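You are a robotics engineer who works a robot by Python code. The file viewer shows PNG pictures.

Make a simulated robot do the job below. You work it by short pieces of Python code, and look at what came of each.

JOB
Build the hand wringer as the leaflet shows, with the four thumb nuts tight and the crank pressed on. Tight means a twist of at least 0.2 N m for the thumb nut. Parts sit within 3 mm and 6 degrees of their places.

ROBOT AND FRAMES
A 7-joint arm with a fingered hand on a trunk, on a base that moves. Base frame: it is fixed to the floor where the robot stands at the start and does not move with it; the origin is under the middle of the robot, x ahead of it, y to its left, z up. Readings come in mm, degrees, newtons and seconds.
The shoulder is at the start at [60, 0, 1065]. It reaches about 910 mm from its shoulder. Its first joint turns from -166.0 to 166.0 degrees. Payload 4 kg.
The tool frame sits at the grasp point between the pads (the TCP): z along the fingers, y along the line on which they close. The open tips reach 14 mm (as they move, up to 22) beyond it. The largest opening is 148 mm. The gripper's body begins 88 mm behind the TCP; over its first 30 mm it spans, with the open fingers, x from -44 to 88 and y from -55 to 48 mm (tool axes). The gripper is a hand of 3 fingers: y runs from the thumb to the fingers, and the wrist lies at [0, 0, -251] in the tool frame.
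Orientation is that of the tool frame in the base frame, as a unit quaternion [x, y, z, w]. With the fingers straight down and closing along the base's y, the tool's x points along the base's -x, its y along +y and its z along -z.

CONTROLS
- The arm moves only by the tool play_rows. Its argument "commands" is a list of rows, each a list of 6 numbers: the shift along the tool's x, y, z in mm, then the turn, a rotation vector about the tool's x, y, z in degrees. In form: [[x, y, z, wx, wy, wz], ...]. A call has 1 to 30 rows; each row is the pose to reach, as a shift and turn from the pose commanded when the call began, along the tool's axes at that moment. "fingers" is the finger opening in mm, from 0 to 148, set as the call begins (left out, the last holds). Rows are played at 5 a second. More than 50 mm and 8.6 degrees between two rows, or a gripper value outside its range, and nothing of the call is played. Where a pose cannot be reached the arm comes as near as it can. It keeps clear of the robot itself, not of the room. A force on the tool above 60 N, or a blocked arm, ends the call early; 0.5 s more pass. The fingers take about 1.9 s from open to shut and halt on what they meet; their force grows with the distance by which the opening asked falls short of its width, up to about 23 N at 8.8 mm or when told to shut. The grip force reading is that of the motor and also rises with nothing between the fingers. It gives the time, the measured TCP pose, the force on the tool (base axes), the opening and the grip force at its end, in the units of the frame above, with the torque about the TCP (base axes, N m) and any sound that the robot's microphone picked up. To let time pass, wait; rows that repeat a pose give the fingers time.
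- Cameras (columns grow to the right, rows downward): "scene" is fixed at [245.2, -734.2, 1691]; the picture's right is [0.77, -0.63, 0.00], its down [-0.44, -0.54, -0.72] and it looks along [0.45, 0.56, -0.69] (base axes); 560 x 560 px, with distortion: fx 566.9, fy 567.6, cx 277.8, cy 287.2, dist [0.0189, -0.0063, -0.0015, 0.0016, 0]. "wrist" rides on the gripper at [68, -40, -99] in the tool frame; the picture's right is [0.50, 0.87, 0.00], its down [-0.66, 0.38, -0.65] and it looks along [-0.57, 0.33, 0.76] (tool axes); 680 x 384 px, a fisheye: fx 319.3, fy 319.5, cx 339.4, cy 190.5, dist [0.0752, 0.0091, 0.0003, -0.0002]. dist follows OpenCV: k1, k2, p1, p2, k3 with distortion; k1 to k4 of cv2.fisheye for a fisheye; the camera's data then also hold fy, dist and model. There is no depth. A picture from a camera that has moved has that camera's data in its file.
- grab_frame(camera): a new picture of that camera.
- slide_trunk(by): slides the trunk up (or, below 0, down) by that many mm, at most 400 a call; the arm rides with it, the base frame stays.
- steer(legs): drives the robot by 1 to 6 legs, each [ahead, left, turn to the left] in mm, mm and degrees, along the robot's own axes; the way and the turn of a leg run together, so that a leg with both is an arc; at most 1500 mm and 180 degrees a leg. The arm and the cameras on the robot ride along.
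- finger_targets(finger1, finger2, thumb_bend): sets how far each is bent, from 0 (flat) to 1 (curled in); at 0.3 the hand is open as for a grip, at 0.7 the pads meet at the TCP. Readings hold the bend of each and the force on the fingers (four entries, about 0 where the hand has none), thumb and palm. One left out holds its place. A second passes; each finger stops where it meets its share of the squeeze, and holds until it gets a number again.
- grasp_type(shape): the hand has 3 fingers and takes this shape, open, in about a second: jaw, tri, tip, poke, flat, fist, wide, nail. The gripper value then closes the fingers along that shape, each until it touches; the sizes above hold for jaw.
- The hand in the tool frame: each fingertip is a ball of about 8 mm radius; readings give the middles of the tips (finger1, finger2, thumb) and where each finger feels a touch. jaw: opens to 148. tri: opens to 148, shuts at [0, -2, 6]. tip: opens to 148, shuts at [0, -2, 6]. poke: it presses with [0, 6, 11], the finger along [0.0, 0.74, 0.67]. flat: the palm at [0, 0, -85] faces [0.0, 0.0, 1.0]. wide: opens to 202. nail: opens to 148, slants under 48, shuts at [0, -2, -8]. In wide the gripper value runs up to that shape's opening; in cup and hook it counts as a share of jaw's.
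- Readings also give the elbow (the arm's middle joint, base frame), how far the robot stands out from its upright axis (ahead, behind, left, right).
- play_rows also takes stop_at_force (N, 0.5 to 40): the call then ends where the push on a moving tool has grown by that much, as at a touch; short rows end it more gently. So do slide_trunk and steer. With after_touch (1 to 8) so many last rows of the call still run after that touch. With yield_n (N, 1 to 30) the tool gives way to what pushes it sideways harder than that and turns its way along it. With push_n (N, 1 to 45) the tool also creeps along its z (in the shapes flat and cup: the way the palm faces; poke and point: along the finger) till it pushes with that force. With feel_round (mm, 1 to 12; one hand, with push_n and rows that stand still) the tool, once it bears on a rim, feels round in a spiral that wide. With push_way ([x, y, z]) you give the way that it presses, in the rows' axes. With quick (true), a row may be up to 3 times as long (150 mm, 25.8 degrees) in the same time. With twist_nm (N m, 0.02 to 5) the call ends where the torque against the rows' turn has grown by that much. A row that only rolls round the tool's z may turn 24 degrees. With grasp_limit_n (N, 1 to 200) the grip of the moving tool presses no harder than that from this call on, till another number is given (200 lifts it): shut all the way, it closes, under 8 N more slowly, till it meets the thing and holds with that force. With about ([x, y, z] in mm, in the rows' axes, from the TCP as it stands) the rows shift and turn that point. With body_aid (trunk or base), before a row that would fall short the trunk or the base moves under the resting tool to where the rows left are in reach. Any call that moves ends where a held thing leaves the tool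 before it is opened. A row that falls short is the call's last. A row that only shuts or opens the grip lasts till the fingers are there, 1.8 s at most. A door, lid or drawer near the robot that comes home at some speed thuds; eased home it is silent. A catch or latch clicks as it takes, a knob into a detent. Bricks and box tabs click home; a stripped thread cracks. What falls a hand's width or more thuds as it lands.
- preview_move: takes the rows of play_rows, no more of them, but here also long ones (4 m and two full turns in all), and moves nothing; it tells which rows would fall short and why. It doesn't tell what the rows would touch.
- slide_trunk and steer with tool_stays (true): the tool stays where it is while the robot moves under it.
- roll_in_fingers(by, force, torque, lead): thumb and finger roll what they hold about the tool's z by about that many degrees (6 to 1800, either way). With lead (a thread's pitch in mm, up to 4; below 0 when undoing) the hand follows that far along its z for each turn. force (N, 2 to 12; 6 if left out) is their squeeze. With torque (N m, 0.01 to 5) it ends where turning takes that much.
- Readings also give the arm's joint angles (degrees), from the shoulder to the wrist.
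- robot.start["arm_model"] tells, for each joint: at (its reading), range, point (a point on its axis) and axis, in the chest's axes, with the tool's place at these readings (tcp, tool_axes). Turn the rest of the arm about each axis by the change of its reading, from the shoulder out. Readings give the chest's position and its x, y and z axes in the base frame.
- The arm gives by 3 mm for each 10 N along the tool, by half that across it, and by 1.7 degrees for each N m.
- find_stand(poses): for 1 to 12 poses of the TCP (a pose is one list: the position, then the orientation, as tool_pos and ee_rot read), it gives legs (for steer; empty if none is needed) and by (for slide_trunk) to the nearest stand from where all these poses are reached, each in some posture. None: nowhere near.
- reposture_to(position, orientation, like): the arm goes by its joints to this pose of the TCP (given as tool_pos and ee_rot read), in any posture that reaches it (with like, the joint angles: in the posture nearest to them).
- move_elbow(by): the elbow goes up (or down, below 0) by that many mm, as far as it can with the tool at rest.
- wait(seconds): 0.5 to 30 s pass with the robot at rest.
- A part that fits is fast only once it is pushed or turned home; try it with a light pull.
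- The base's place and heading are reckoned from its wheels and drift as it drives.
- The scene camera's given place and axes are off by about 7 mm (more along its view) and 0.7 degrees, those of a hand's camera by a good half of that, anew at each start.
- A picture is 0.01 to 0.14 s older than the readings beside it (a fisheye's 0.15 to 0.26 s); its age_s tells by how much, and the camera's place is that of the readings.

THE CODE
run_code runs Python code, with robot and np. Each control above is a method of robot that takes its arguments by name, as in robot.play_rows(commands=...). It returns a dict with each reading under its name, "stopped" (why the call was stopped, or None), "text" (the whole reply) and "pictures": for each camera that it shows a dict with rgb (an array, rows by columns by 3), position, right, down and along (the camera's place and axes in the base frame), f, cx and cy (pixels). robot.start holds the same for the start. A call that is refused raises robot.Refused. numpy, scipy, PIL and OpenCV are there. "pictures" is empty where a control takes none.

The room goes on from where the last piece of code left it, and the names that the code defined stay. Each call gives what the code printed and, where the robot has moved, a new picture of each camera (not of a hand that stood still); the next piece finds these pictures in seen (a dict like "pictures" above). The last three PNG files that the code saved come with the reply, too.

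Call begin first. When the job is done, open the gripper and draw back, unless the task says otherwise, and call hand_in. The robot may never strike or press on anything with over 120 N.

Request:
begin()

```text
The code runs in /workdir/runs/start0.
clock: 0.0
tool_pos: [373.3, -129.0, 1213.2]
ee_rot: [-0.001, 1.0, 0.0, 0.0]
contact_force: [-0.3, 0.6, -0.5]
wrist_torque: [0.0, 0.0, -0.01]
grip_width: 147.9
grasp_force: 0.0
shape: jaw
bend: [0.3, 0.3, 0.3]
finger forces: [0.0, 0.1, 0.0, 0.1, 0.1, 0.0]
fingertips: [[70.4, 41.1, 6.2], [-70.8, 41.1, 5.7], [-0.3, -82.9, 5.2]]
joint angles: [18.5, -2.8, -3.7, 88.5, -0.2, 94.3, -112.1]
elbow: [80.4, -9.7, 1401.3]
trunk travel left (down, up): [-500.0, 90.0]
robot x, y, heading: [0.8, 1.0, -0.3]
stands out: [457.0, 285.0, 309.0, 261.0]
chest position: [-0.1, 0.9, 1064.3]
chest axes: [[1.0, 0.0, 0.0], [0.0, 1.0, 0.0], [0.0, 0.0, 1.0]]
at 0 s; pictures: scene, wrist
```

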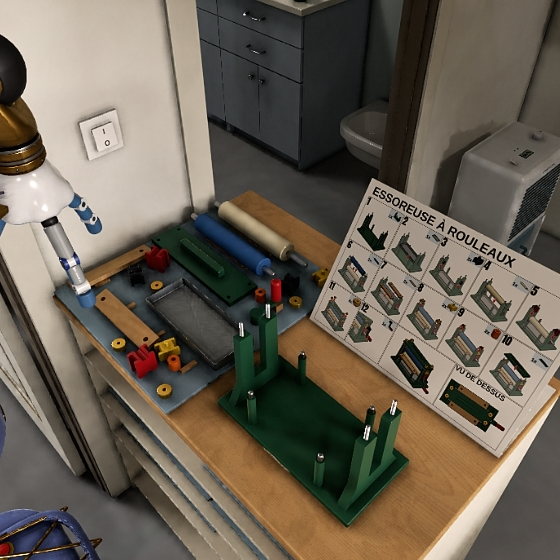

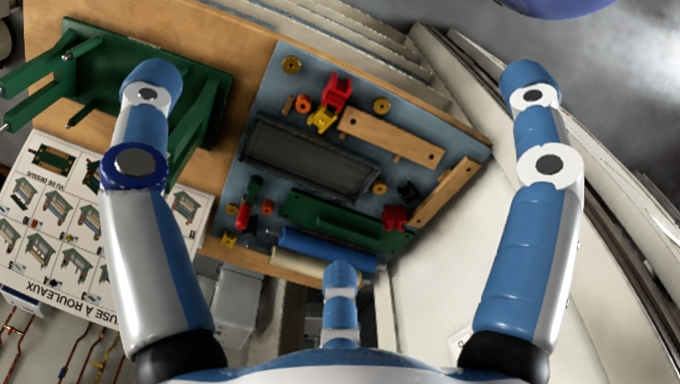

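```python
import numpy as np, cv2
from PIL import Image
s=robot.start
for k,v in s.items():
    if k!='pictures': print(k, v)
for c,p in s['pictures'].items():
    print(c,{k:(v if k!='rgb' else v.shape) for k,v in p.items()})
im=s['pictures']['scene']['rgb']
Image.fromarray(im[160:480,290:560]).resize((1080,1280),Image.LANCZOS).save('a.png')
Image.fromarray(im[180:430,40:350]).resize((1240,1000),Image.LANCZOS).save('b.png')
```

```text
stopped None
text clock: 0.0
tool_pos: [373.3, -129.0, 1213.2]
ee_rot: [-0.001, 1.0, 0.0, 0.0]
contact_force: [-0.3, 0.6, -0.5]
wrist_torque: [0.0, 0.0, -0.01]
grip_width: 147.9
grasp_force: 0.0
shape: jaw
bend: [0.3, 0.3, 0.3]
finger forces: [0.0, 0.1, 0.0, 0.1, 0.1, 0.0]
fingertips: [[70.4, 41.1, 6.2], [-70.8, 41.1, 5.7], [-0.3, -82.9, 5.2]]
joint angles: [18.5, -2.8, -3.7, 88.5, -0.2, 94.3, -112.1]
elbow: [80.4, -9.7, 1401.3]
trunk travel left (down, up): [-500.0, 90.0]
robot x, y, heading: [0.8, 1.0, -0.3]
stands out: [457.0, 285.0, 309.0, 261.0]
chest position: [-0.1, 0.9, 1064.3]
chest axes: [[1.0, 0.0, 0.0], [0.0, 1.0, 0.0], [0.0, 0.0, 1.0]]
clock 0.0
tool_pos [373.3, -129.0, 1213.2]
ee_rot [-0.001, 1.0, 0.0, 0.0]
contact_force [-0.3, 0.6, -0.5]
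wrist_torque [0.0, 0.0, -0.01]
grip_width 147.9
grasp_force 0.0
shape jaw
bend [0.3, 0.3, 0.3]
finger forces [0.0, 0.1, 0.0, 0.1, 0.1, 0.0]
fingertips [[70.4, 41.1, 6.2], [-70.8, 41.1, 5.7], [-0.3, -82.9, 5.2]]
joint angles [18.5, -2.8, -3.7, 88.5, -0.2, 94.3, -112.1]
elbow [80.4, -9.7, 1401.3]
trunk travel left (down, up) [-500.0, 90.0]
robot x, y, heading [0.8, 1.0, -0.3]
stands out [457.0, 285.0, 309.0, 261.0]
chest position [-0.1, 0.9, 1064.3]
chest axes [[1.0, 0.0, 0.0], [0.0, 1.0, 0.0], [0.0, 0.0, 1.0]]
arm_model {'at': [18.46, -2.82, -3.66, 88.51, -0.19, 94.3, -112.14], 'range': [[-164.0, 164.0], [-84.0, 118.0], [-147.0, 147.0], [2.0, 147.0], [-164.0, 164.0], [-115.0, 115.0], [-172.0, 172.0]], 'point': [[60.0, 0.0, -161.7], [60.0, 0.0, 0.2], [55.3, 1.5, 101.1], [78.1, -8.6, 338.2], [171.1, -46.5, 382.4], [374.2, -129.1, 398.9], [374.2, -129.1, 328.9]], 'axis': [[0.0, 0.0, -1.0], [0.3167, 0.9485, 0.0], [-0.0467, 0.0155, 0.9988], [0.3766, 0.9264, 0.0032], [0.9237, -0.3757, 0.0751], [0.3768, 0.9263, 0.0], [0.0, -0.0001, -1.0]], 'slides': [False, False, False, False, False, False, False], 'tcp': [374.2, -129.2, 148.2], 'tool_axes': [[-1.0, 0.0, 0.0], [0.0, 1.0, -0.0001], [0.0, -0.0001, -1.0]]}
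scene {'position': array([ 245.2, -734.2, 1691. ]), 'right': array([ 0.7748, -0.6322,  0.    ]), 'down': array([-0.439 , -0.5381, -0.7195]), 'along': array([ 0.4549,  0.5575, -0.6945]), 'f': 566.9, 'cx': 277.8, 'cy': 287.2, 'fy': 567.6, 'dist': array([ 0.0189, -0.0063, -0.0015,  0.0016,  0.    ]), 'model': 'radial', 'age_s': 0.09, 'rgb': (560, 560, 3)}
wrist {'position': array([ 305.7, -168.5, 1312.2]), 'right': array([-5.00e-01,  8.66e-01, -1.00e-04]), 'down': array([0.6551, 0.3784, 0.6538]), 'along': array([ 0.5662,  0.3268, -0.7567]), 'f': 319.3, 'cx': 339.4, 'cy': 190.5, 'fy': 319.5, 'dist': array([ 0.0752,  0.0091,  0.0003, -0.0002]), 'model': 'fisheye', 'age_s': 0.218, 'rgb': (384, 680, 3)}
at 0 s; pictures: a.png, b.png
```

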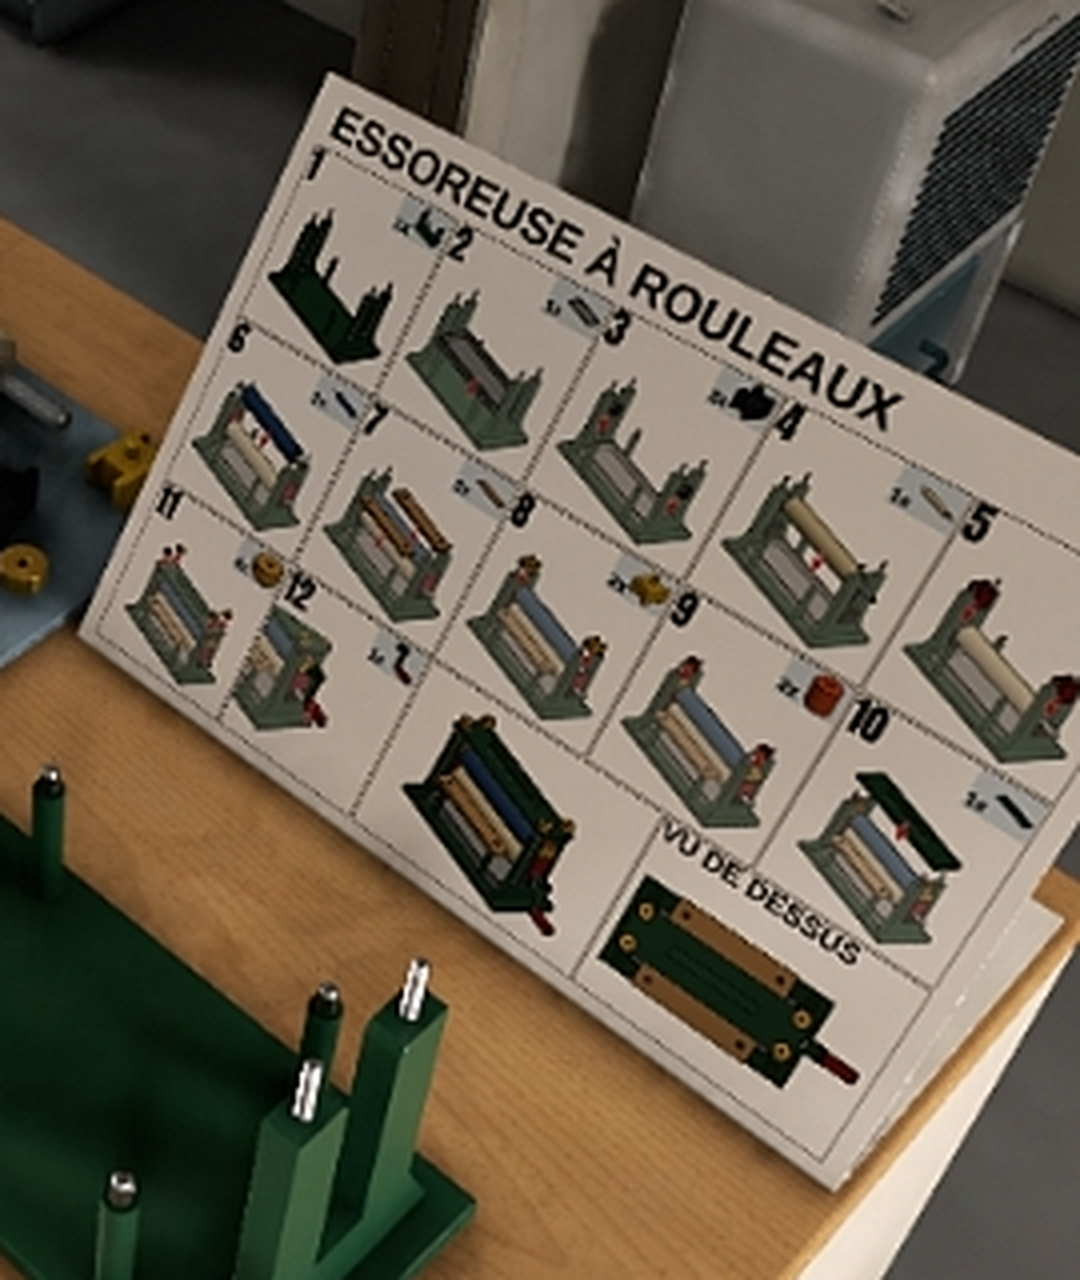

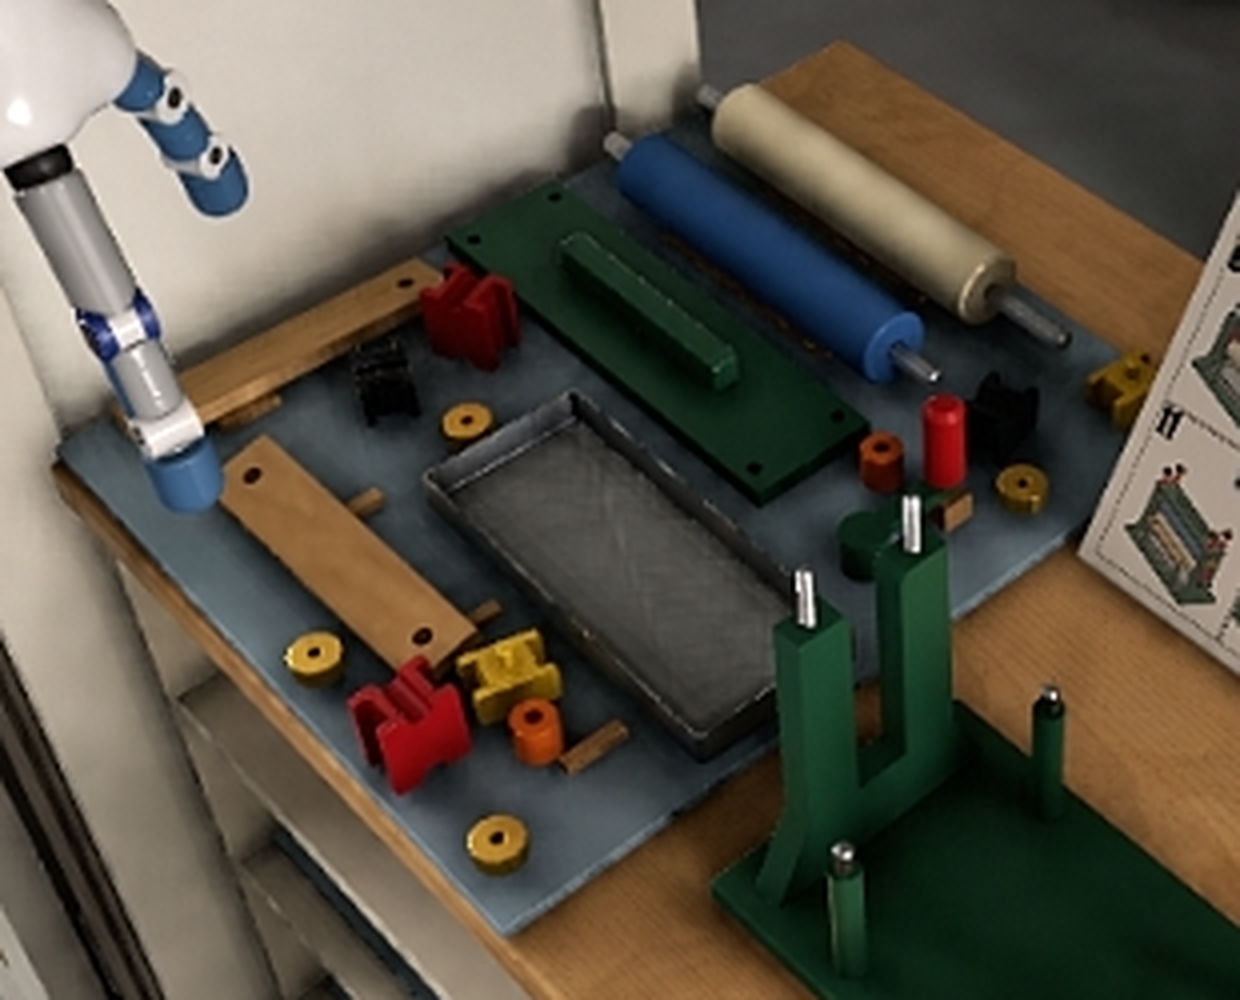

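```python
import time, pickle, os
from scipy.spatial.transform import Rotation as Rot
np.set_printoptions(precision=1,suppress=True,linewidth=160)
def Kmat(p): return np.array([[p['f'],0,p['cx']],[0,p['fy'],p['cy']],[0,0,1.]])
def camR(p): return np.array([p['right'],p['down'],p['along']],float).T
def ray(p,u,v):
    pt=np.array([[[u,v]]],float)
    if p['model']=='fisheye':
        x=(u-p['cx'])/p['f']; y=(v-p['cy'])/p['fy']; td=np.hypot(x,y); k=p['dist']; t=td
        for _ in range(20):
            f=t*(1+k[0]*t**2+k[1]*t**4+k[2]*t**6+k[3]*t**8)-td
            df=1+3*k[0]*t**2+5*k[1]*t**4+7*k[2]*t**6+9*k[3]*t**8
            t-=f/df
        d=np.array([x/max(td,1e-9)*np.sin(t),y/max(td,1e-9)*np.sin(t),np.cos(t)])
    else:
        q=cv2.undistortPoints(pt,Kmat(p),np.array(p['dist']))[0,0]; d=np.array([q[0],q[1],1.])
    d=camR(p)@d
    return np.array(p['position'],float),d/np.linalg.norm(d)
def proj(p,X):
    X=np.atleast_2d(np.array(X,float)); c=(X-p['position'])@camR(p)
    if p['model']=='fisheye':
        r=np.hypot(c[:,0],c[:,1]); t=np.arctan2(r,c[:,2]); k=p['dist']
        td=t*(1+k[0]*t**2+k[1]*t**4+k[2]*t**6+k[3]*t**8); r=np.maximum(r,1e-9)
        return np.stack([p['cx']+p['f']*td*c[:,0]/r,p['cy']+p['fy']*td*c[:,1]/r],1)
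    x=c[:,0]/c[:,2]; y=c[:,1]/c[:,2]; k1,k2,p1,p2,k3=p['dist']; r2=x*x+y*y; g=1+k1*r2+k2*r2**2+k3*r2**3
    return np.stack([p['cx']+p['f']*(x*g+2*p1*x*y+p2*(r2+2*x*x)),p['cy']+p['fy']*(y*g+p1*(r2+2*y*y)+2*p2*x*y)],1)
def onz(p,u,v,z):
    o,d=ray(p,u,v); return o+d*(z-o[2])/d[2]
def tri(obs):
    A=np.zeros((3,3));b=np.zeros(3);rs=[]
    for p,u,v in obs:
        o,d=ray(p,u,v); M=np.eye(3)-np.outer(d,d); A+=M; b+=M@o; rs.append((o,M))
    X=np.linalg.solve(A,b)
    return X,np.array([np.linalg.norm(M@(X-o)) for o,M in rs])
S0=s['pictures']['scene'];W0=s['pictures']['wrist']
for n,a,b in [('nut1',(164.5,389.5),(291,64)),('nut2',(118.5,343),(382,105)),('nut3',(156.5,285),(380,188)),('mat corner',(167,413),(277,40)),('mat corner2',(54,293),(494,148)),('leaf bl',(309,318),(203,248))]:
    print(n,tri([(S0,*a),(W0,*b)]))
Image.fromarray(W0['rgb']).resize((1700,960),Image.LANCZOS).save('a.png')
```

```text
nut1 (array([ 463.4, -155. ,  877.7]), array([0.3, 0.3]))
nut2 (array([451.6, -11.3, 880.6]), array([1., 1.]))
nut3 (array([583.6,  74.3, 886.2]), array([0.1, 0.1]))
mat corner (array([ 446.4, -187.6,  860.4]), array([0.7, 0.7]))
mat corner2 (array([417.7, 213.6, 861.3]), array([1.5, 1.5]))
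leaf bl (array([ 763.7, -190.3,  951.3]), array([45.2, 45.2]))
at 0 s; pictures: a.png
```

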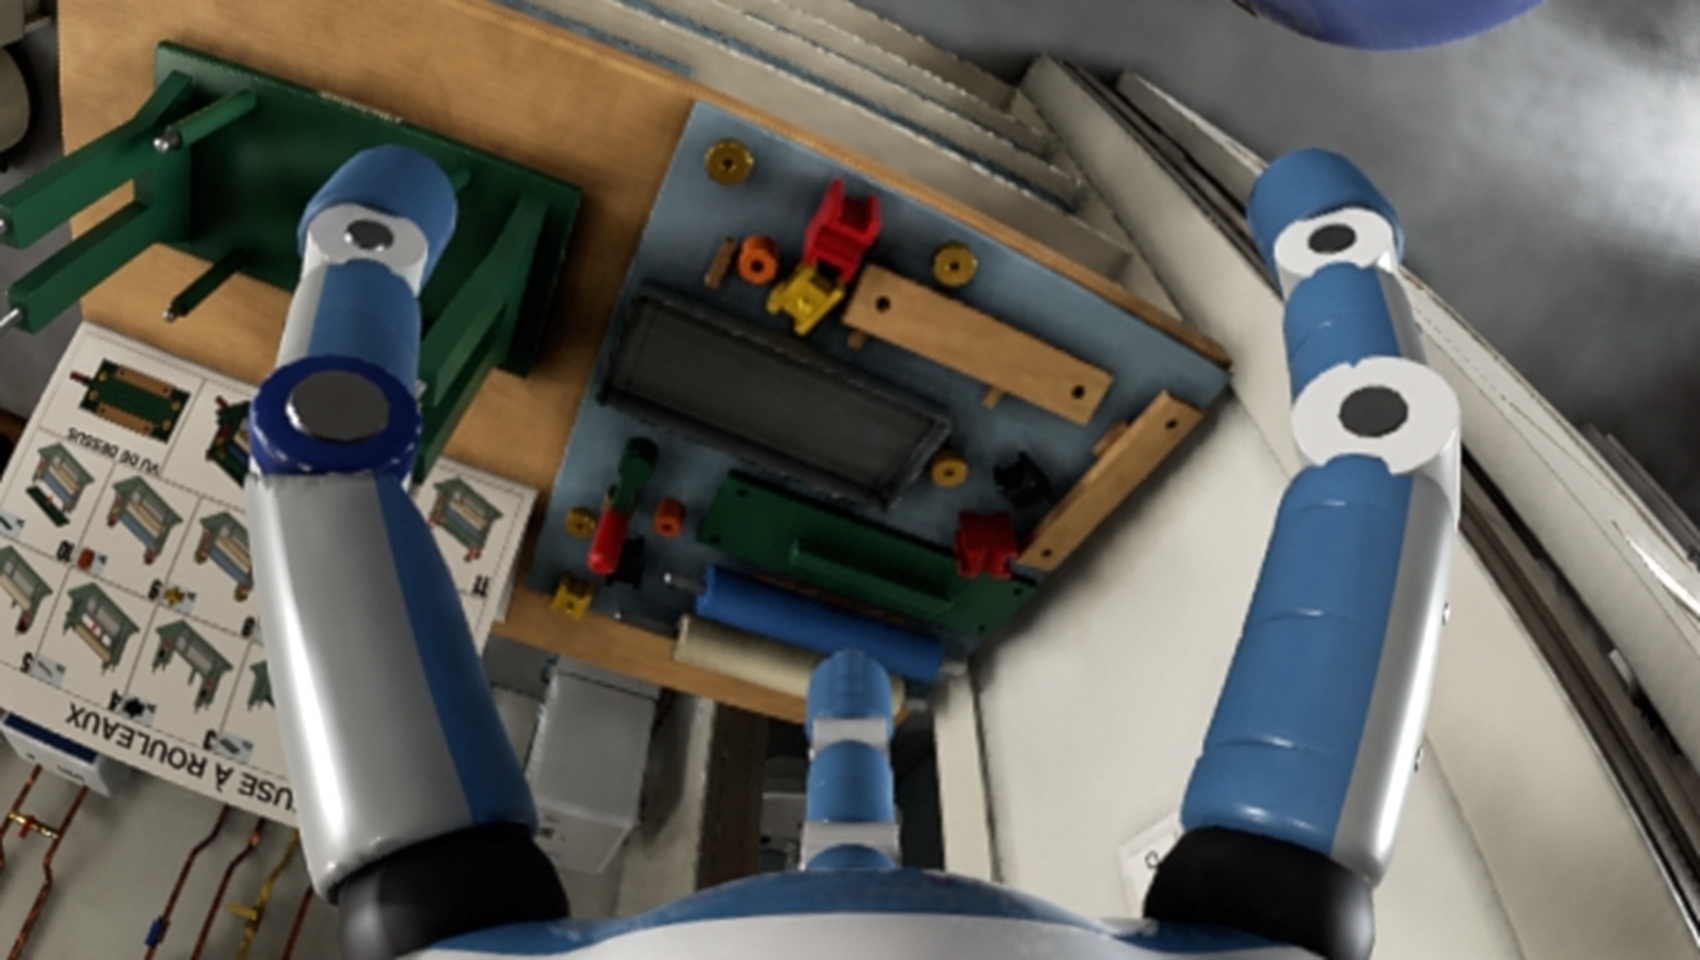

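```python
from PIL import ImageDraw
def rect(p,O,ex,ey,w,h,sc):
    # image of plane: pixel (i,j) -> O+ex*i/sc+ey*j/sc
    i,j=np.meshgrid(np.arange(int(w*sc)),np.arange(int(h*sc)))
    X=np.array(O,float)+i.reshape(-1,1)/sc*np.array(ex,float)+j.reshape(-1,1)/sc*np.array(ey,float)
    uv=proj(p,X).astype(np.float32)
    return cv2.remap(p['rgb'],uv[:,0].reshape(i.shape),uv[:,1].reshape(i.shape),cv2.INTER_CUBIC)
def top(p,x0,x1,y0,y1,z,sc,name=None,grid=50,gam=1.0):
    # up = +x, left = +y
    im=rect(p,[x1,y1,z],[0,-1,0],[-1,0,0],y1-y0,x1-x0,sc)
    if gam!=1: im=(255*(im/255.)**gam).astype(np.uint8)
    I=Image.fromarray(im); d=ImageDraw.Draw(I,'RGBA')
    if grid:
        for x in np.arange(np.ceil(x0/grid)*grid,x1+1,grid):
            d.line([(0,(x1-x)*sc),(I.width,(x1-x)*sc)],fill=(0,255,255,70)); d.text((2,(x1-x)*sc),'%d'%x,fill=(255,255,0,255))
        for y in np.arange(np.ceil(y0/grid)*grid,y1+1,grid):
            d.line([((y1-y)*sc,0),((y1-y)*sc,I.height)],fill=(0,255,255,70)); d.text(((y1-y)*sc+2,2),'%d'%y,fill=(255,255,0,255))
    if name: I.save(name)
    return I
top(S0,350,1000,-750,350,860,1.3,'a.png',gam=.8)
top(W0,350,1000,-750,350,860,1.3,'b.png',gam=.8)
```

```text
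at 0 s; pictures: a.png, b.png
```

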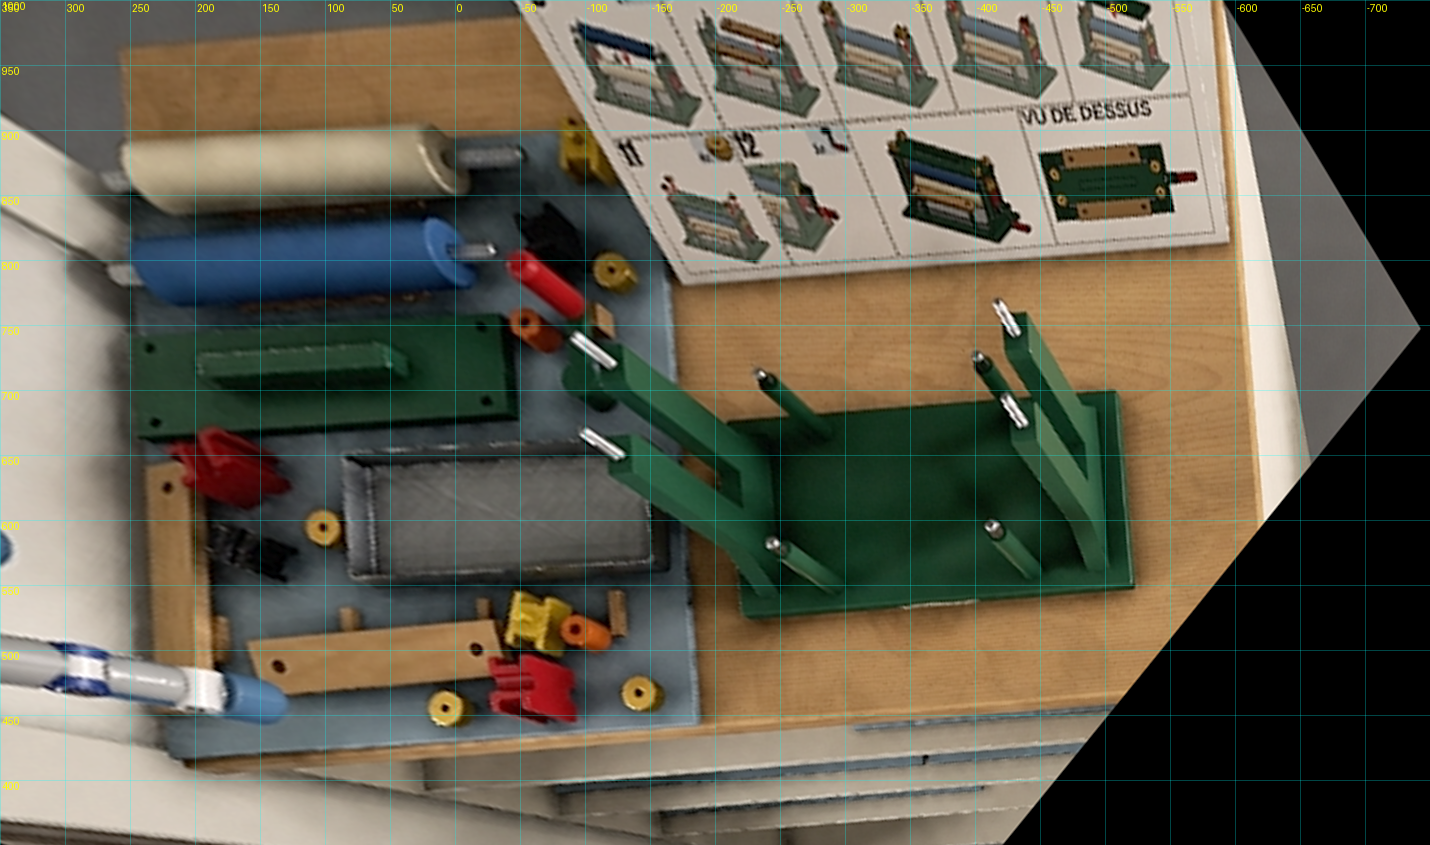

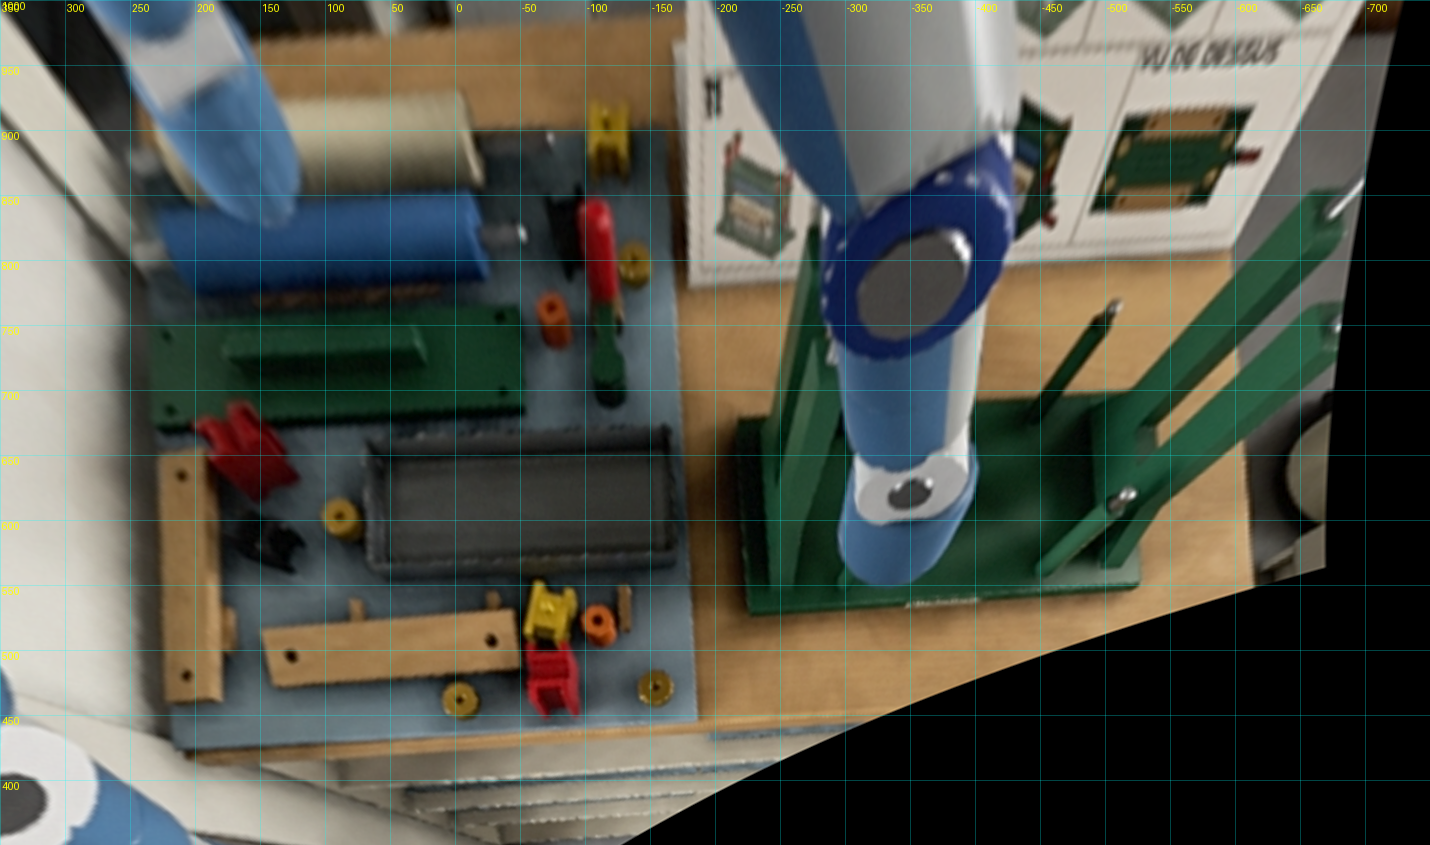

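```python
BL=onz(S0,309.5,318.5,860);BR=onz(S0,498.5,458,860);print(BL,BR)
e=(BR-BL)/np.linalg.norm(BR-BL);print(e*100,np.linalg.norm(BR-BL))
o,d=ray(S0,373,178); t=((BL-o)@e)/(d@e); TL=o+t*d; print('TL',TL,np.linalg.norm(TL-BL))
print(tri([(S0,290+418/4,160+965/4),(W0,0,130)]))
print('pin',tri([(S0,290+328/4,160+990/4),(W0,168/2.5,317/2.5)]),tri([(S0,290+122/4,160+1182/4),(W0,163/2.5,144/2.5)]))
LAST={'r':s}
def cur():
    r=LAST['r']; return np.array(r['tool_pos'],float),Rot.from_quat(r['ee_rot'])
def upd(r):
    LAST['r']=r; return r
def show(r=None,full=False):
    r=r or LAST['r']
    if full: print(r['text']);return
    R=Rot.from_quat(r['ee_rot']).as_matrix()
    print('t=%.0f'%r['clock'],'pos',r['tool_pos'],'yaw %.1f'%np.degrees(np.arctan2(-R[0,1],R[1,1])),'z',np.round(R[:,2],3).tolist(),'F',r['contact_force'],'T',r['wrist_torque'],'w',r['grip_width'],'gf',r['grasp_force'],'stop:',r['stopped'], {k:r[k] for k in r if 'sound' in k or 'hear' in k})
def Rd(yaw): return Rot.from_euler('z',yaw,degrees=True)*Rot.from_quat([0,1,0,0])
def mkrows(P,R,step=40,astep=7.5,P0=None,R0=None):
    p0,r0=cur() if P0 is None else (P0,R0)
    dp=r0.inv().apply(np.array(P,float)-p0); dr=(r0.inv()*R).as_rotvec(degrees=True)
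    n=max(1,int(np.ceil(max(np.linalg.norm(dp)/step,np.linalg.norm(dr)/astep))))
    return [list(map(float,np.r_[dp*k/n,dr*k/n])) for k in range(1,n+1)]
def go(P=None,R=None,step=40,astep=7.5,quiet=False,hold=0,**kw):
    p0,r0=cur()
    P=p0 if P is None else np.array(P,float); R=r0 if R is None else R
    while True:
        rows=mkrows(P,R,step,astep)
        done=len(rows)+hold<=30
        rows=rows+[rows[-1]]*hold if done else rows[:min(28,len(rows)-1)]
        r=upd(robot.play_rows(commands=rows,**kw))
        if done or r['stopped']: break
    if not quiet or r['stopped']: show(r)
    return r
def prev(P,R):
    r=robot.preview_move(commands=mkrows(P,R,400,30)); print(r['text']); return r
PICS=[]
def grab(c='wrist'):
    r=robot.grab_frame(camera=c); p=r['pictures'][c]; p['tool_pos'],p['R']=cur(); p['cam']=c; PICS.append(p); return p
r=robot.grab_frame(camera='wrist'); print(r.keys()); print(r['text'])
```

```text
[ 781.7 -176.8  860. ] [ 814.1 -596.   860. ]
[  7.7 -99.7  -0. ] 420.5312868217896
TL [ 931.1 -165.2 1120.4] 300.39956952241056
(array([ 647.7, -488.8, 1040.2]), array([4.9, 4.9]))
pin (array([ 673.2, -438.5,  951.3]), array([0.3, 0.3])) (array([ 558.5, -447.3,  947.9]), array([0.2, 0.2]))
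dict_keys(['stopped', 'text', 'taken', 'pictures'])
taken
at 0 s; pictures: none, as the robot has not moved
```

```python
LE=e; LU=(TL-BL)/np.linalg.norm(TL-BL); LN=np.cross(LE,LU); print(LN*100)
CAMP=np.array([68,-40,-99.])
r=upd(robot.grasp_type(shape='wide')); print(r['fingertips'])
def Rp(yaw,pitch): # pitch: lean of the fingers forward (toward the table's +x)
    return Rot.from_rotvec(np.radians(pitch)*LE)*Rd(yaw)
R=Rp(-26,10); print(R.as_matrix()*100)
C=BL+LE*210+LU*190+LN*290
P=C-R.apply(CAMP); print(C,P)
for t in r['fingertips']: q=P+R.apply(t); print(q,(q-BL)@LN)
prev(P,R)
```

```text
[-86.4  -6.7  49.9]
[[94.4, 54.6, -12.1], [-95.3, 54.6, -12.4], [-0.1, -108.3, -12.8]]
[[-88.6  43.1  17.3]
 [ 43.9  89.8   1.3]
 [-15.    8.8 -98.5]]
[ 641.7 -398.2 1169.3] [ 736.3 -390.8 1085.5]
[ 674.1 -300.5 1088.1] 214.966841733164
[ 842.1 -383.8 1116.8] 89.68032843304222
[ 687.6 -488.3 1088.6] 216.1797484723685
would fall short: row 2 (row 2: the arm is stretched; short by 185.0 mm and 11.0 degrees; no clear posture reaches the last pose from here; it does with the base 141.0 mm ahead and -141.0 to the left; with body_aid the robot looks for a place from which the rows are in reach)
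fingertips at the last pose, as now bent (base frame): [[674.0, -300.0, 1088.0], [842.0, -384.0, 1116.0], [687.0, -490.0, 1089.0]]
at 1 s; pictures: scene, wrist
```

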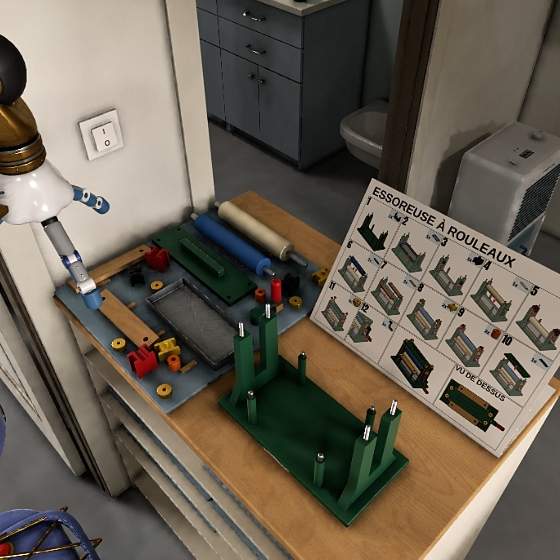

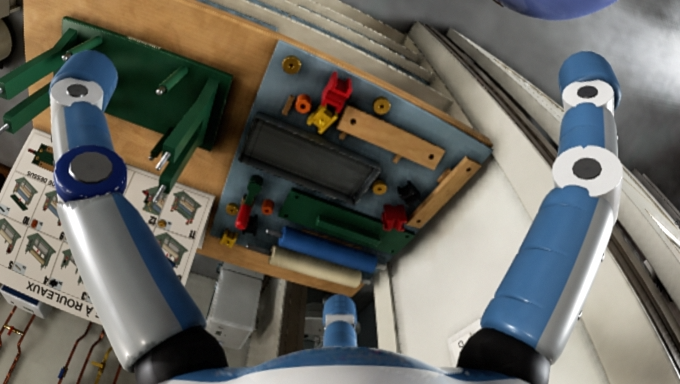

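```python
go([330,-260,1250],Rd(-120)); print(LAST['r']['joint angles'],LAST['r']['stands out'])
p=grab(); Image.fromarray((255*(p['rgb']/255.)**.7).astype(np.uint8)).resize((1360,768),Image.LANCZOS).save('a.png')
go([300,-260,1250],Rd(-200)); print(LAST['r']['joint angles'],LAST['r']['stands out'])
p=grab(); Image.fromarray((255*(p['rgb']/255.)**.7).astype(np.uint8)).resize((1360,768),Image.LANCZOS).save('b.png')
```

```text
t=5 pos [331.3, -260.3, 1250.5] yaw -120.4 z [-0.001, 0.002, -1.0] F [0.1, -0.6, -0.2] T [0.03, 0.05, 0.0] w 200.2 gf 0.0 stop: None {}
[29.5, 5.6, -16.3, 72.3, 1.6, 102.4, -15.0] [440.0, 285.0, 309.0, 382.0]
t=7 pos [299.5, -259.6, 1249.1] yaw 160.3 z [0.002, 0.002, -1.0] F [0.3, 0.4, 0.1] T [0.02, -0.03, 0.04] w 200.2 gf 0.2 stop: None {}
[27.8, 1.2, -20.2, 77.6, 0.6, 101.3, 61.8] [405.0, 285.0, 309.0, 357.0]
at 7 s; pictures: scene, wrist, a.png, b.png
```

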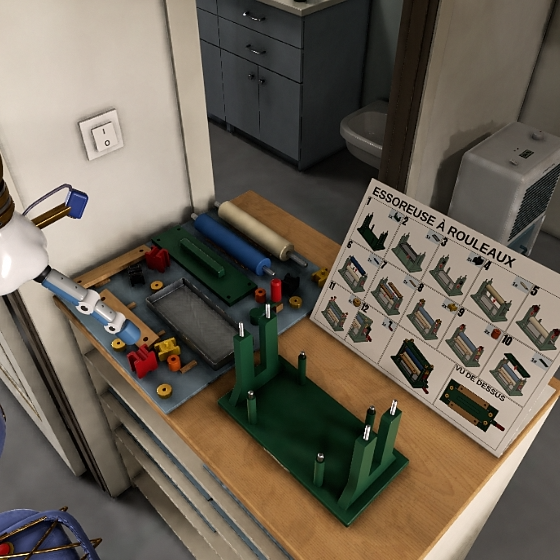

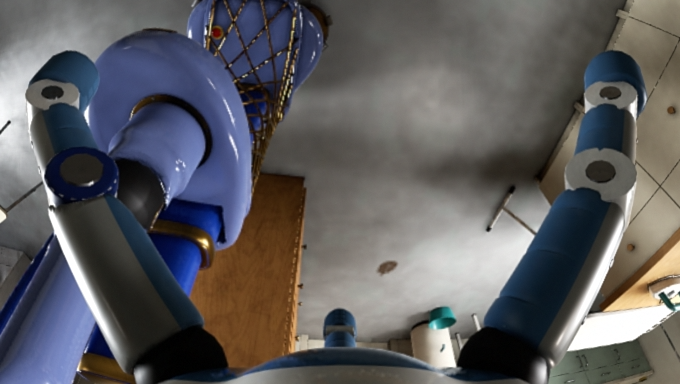

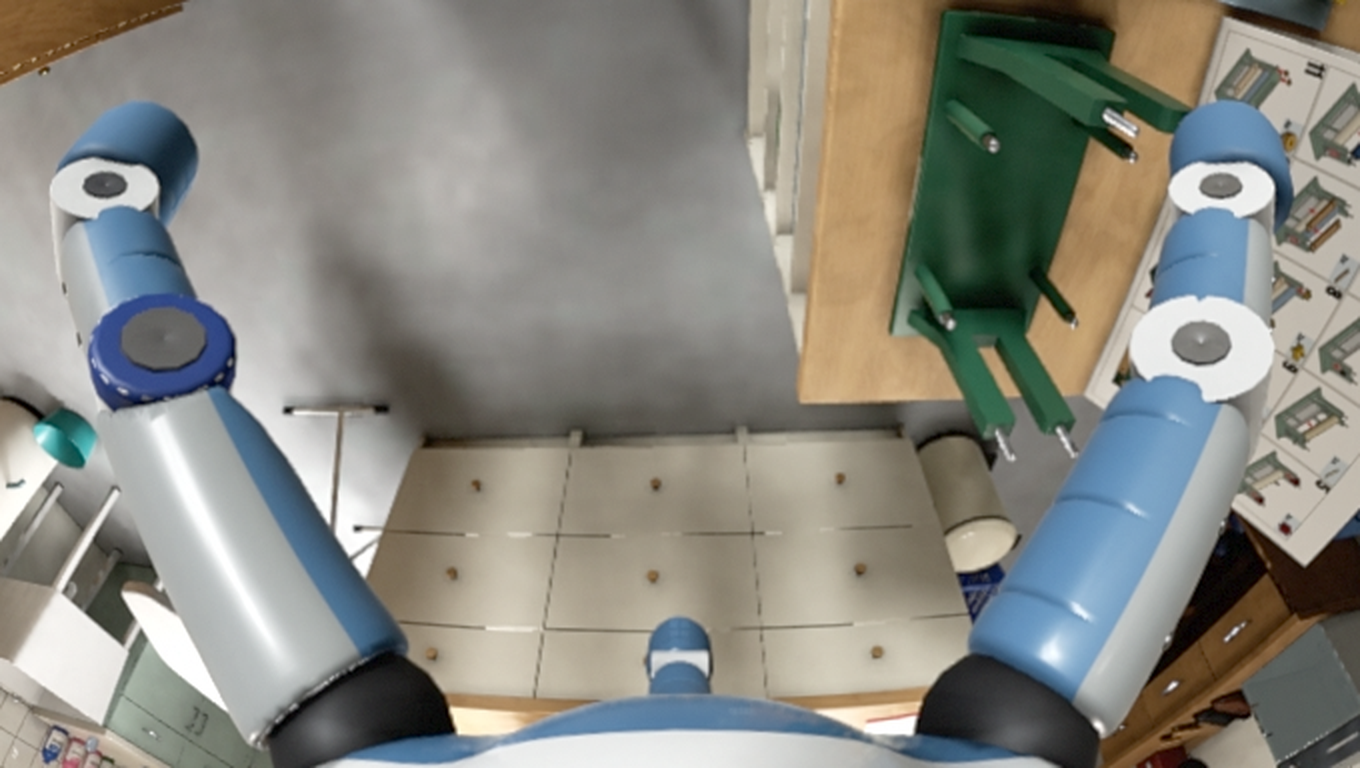

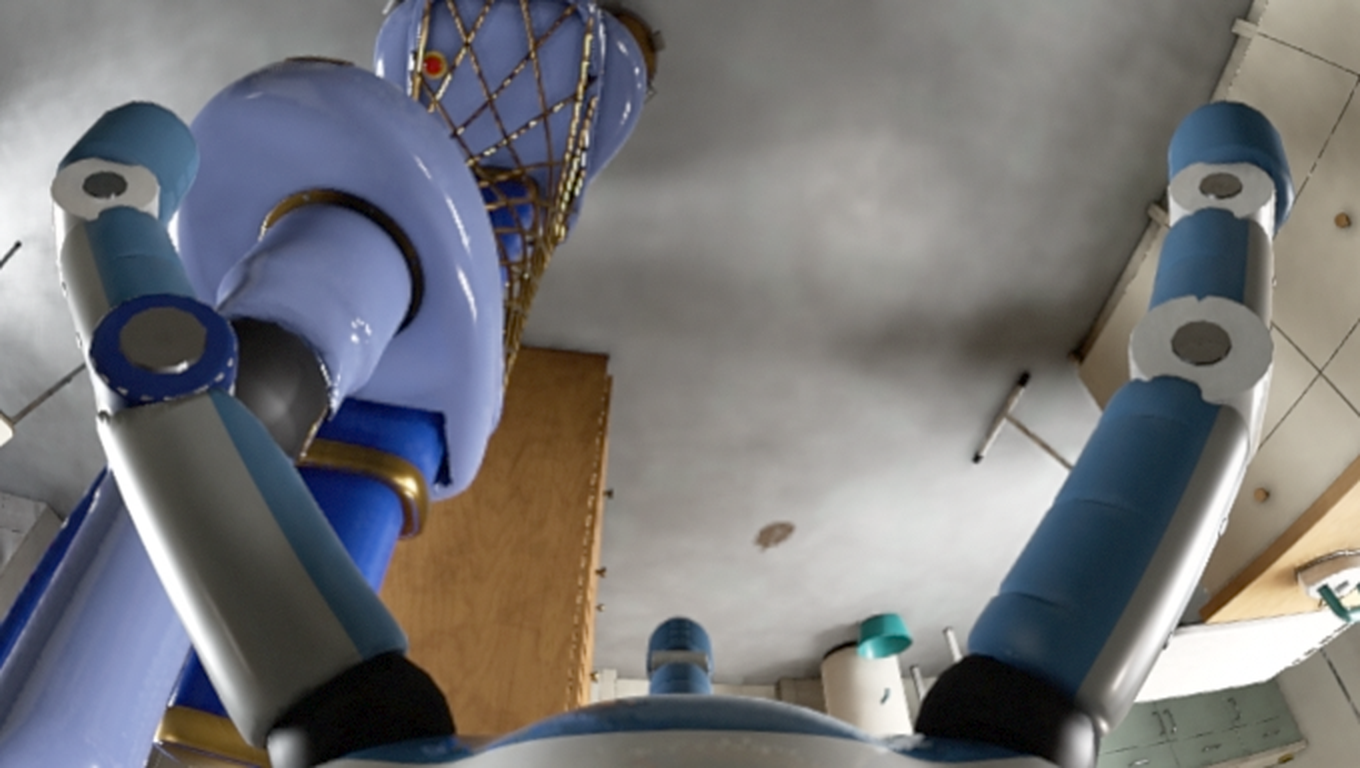

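```python
go([100,-400,1250],Rd(-150)); print(LAST['r']['joint angles'],LAST['r']['stands out'])
go([100,-400,1250],Rd(-40)); print(LAST['r']['joint angles'],LAST['r']['stands out'])
p=grab(); Image.fromarray((255*(p['rgb']/255.)**.7).astype(np.uint8)).resize((1360,768),Image.LANCZOS).save('b.png')
```

```text
t=9 pos [98.3, -398.0, 1249.6] yaw -149.7 z [0.002, 0.001, -1.0] F [0.0, -0.1, -0.3] T [0.02, -0.03, -0.03] w 200.2 gf 0.1 stop: None {}
[55.3, 11.9, -38.0, 66.6, 7.7, 103.8, -31.1] [261.0, 285.0, 309.0, 508.0]
t=13 pos [101.4, -403.5, 1250.6] yaw -40.2 z [-0.003, -0.001, -1.0] F [-0.2, -0.4, -0.3] T [0.0, -0.01, -0.01] w 200.2 gf 0.0 stop: None {}
[64.7, 11.7, -25.2, 65.1, 5.0, 104.1, -137.9] [261.0, 285.0, 309.0, 497.0]
at 13 s; pictures: scene, wrist, b.png
```

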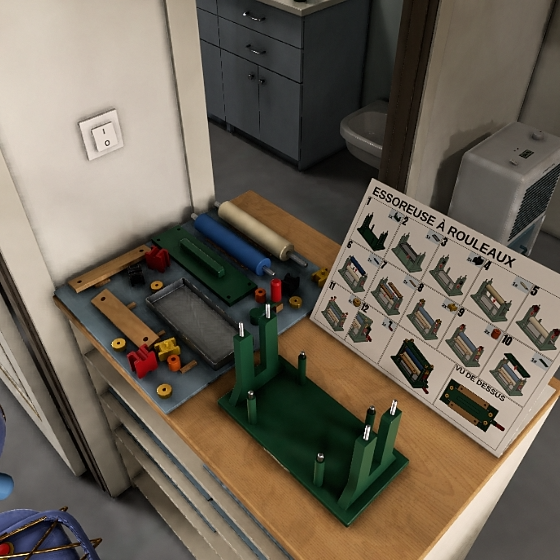

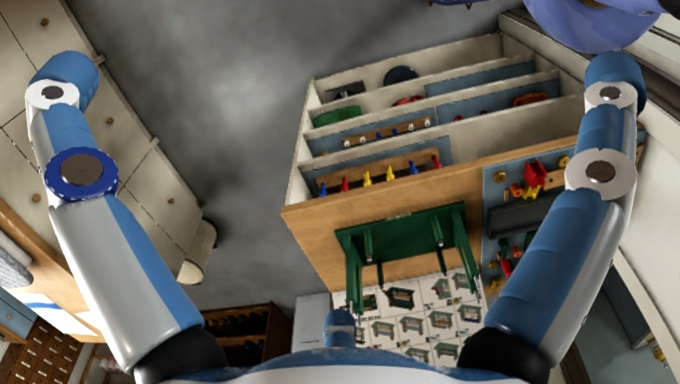

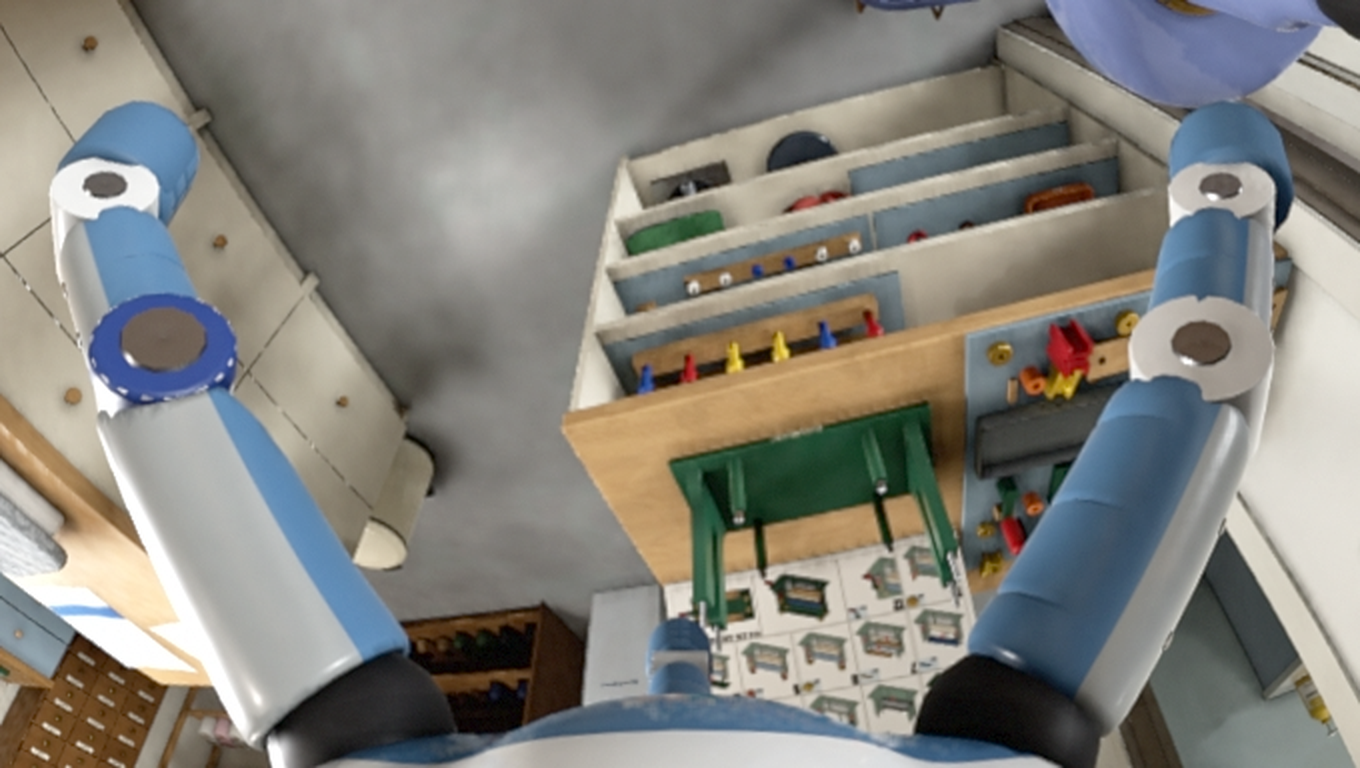

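```python
r=upd(robot.steer(legs=[[0,-170,0],[145,0,0]])); show(full=True)
r=upd(robot.slide_trunk(by=80)); show(full=True)
```

```text
clock: 15.7
tool_pos: [250.6, -575.0, 1251.7]
ee_rot: [0.342, 0.94, -0.001, -0.001]
contact_force: [-0.5, 0.1, 0.8]
wrist_torque: [-0.01, 0.01, 0.02]
grip_width: 200.2
grasp_force: 0.0
shape: wide
bend: [0.05, 0.05, 0.0]
finger forces: [0.0, 0.0, 0.0, 0.0, 0.0, 0.0]
fingertips: [[94.4, 54.6, -12.1], [-95.3, 54.6, -12.4], [-0.3, -107.8, -12.6]]
joint angles: [64.7, 11.7, -25.2, 65.3, 5.0, 104.0, -137.8]
elbow: [233.5, -269.0, 1388.4]
trunk travel left (down, up): [-500.0, 90.0]
robot x, y, heading: [146.3, -173.6, 0.3]
stands out: [261.0, 309.0, 308.0, 497.0]
chest position: [147.3, -173.1, 1065.0]
chest axes: [[1.0, 0.0055, -0.0004], [-0.0055, 1.0, 0.0001], [0.0004, -0.0001, 1.0]]
clock: 17.2
tool_pos: [249.3, -576.0, 1332.5]
ee_rot: [0.342, 0.94, -0.001, 0.0]
contact_force: [0.8, 0.8, 0.7]
wrist_torque: [0.03, 0.02, 0.02]
grip_width: 200.2
grasp_force: 0.0
shape: wide
bend: [0.05, 0.05, 0.0]
finger forces: [0.1, 0.0, 0.0, 0.1, 0.0, 0.0]
fingertips: [[94.4, 54.6, -12.1], [-95.3, 54.6, -12.4], [-0.3, -107.8, -12.6]]
joint angles: [65.2, 11.6, -24.5, 65.3, 4.8, 104.0, -137.8]
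elbow: [238.2, -271.6, 1469.5]
trunk travel left (down, up): [-580.0, 10.0]
robot x, y, heading: [145.9, -173.6, 0.3]
stands out: [261.0, 310.0, 308.0, 497.0]
chest position: [146.1, -172.2, 1144.8]
chest axes: [[1.0, 0.0055, 0.0], [-0.0055, 1.0, 0.0001], [0.0, -0.0001, 1.0]]
at 17 s; pictures: scene, wrist
```

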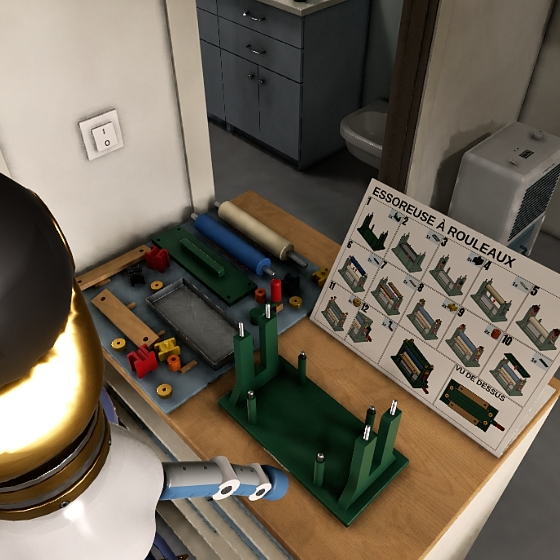

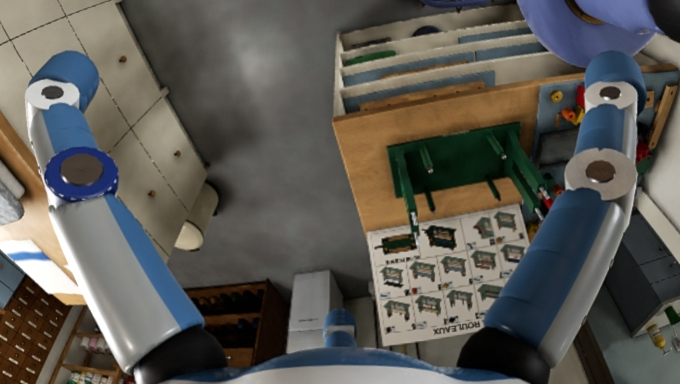

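```python
R=Rp(-26,15)
C=BL+LE*210+LU*190+LN*290
P=C-R.apply(CAMP); print(P)
go([480,-400,1250],Rd(-26))
prev(P+[0,0,60],R)
go(P+[0,0,60],R)
go(P+[0,0,10],R,hold=2)
p=grab()
def leaf(p,u0,u1,v0,v1,sc,name):
    im=rect(p,BL+LE*u0+LU*v1,LE,-LU,u1-u0,v1-v0,sc); Image.fromarray(im).save(name)
leaf(p,-10,430,-10,310,3,'a.png')
```

```text
[ 743.2 -390.3 1094.1]
t=19 pos [479.8, -399.0, 1248.8] yaw -26.0 z [-0.003, 0.003, -1.0] F [-0.2, 0.6, -0.2] T [-0.01, -0.02, -0.02] w 200.2 gf 0.0 stop: None {}
every row is in reach
fingertips at the last pose, as now bent (base frame): [[682.0, -299.0, 1152.0], [847.0, -383.0, 1195.0], [696.0, -487.0, 1153.0]]
t=22 pos [744.8, -388.3, 1153.4] yaw -25.1 z [0.26, 0.015, -0.966] F [-0.6, -0.6, 0.4] T [0.01, 0.0, 0.04] w 200.2 gf 0.0 stop: None {}
t=22 pos [741.4, -391.3, 1103.3] yaw -25.1 z [0.256, 0.022, -0.967] F [0.5, 0.5, 0.3] T [0.02, -0.01, -0.02] w 200.2 gf 0.0 stop: None {}
at 22 s; pictures: scene, wrist, a.png
```

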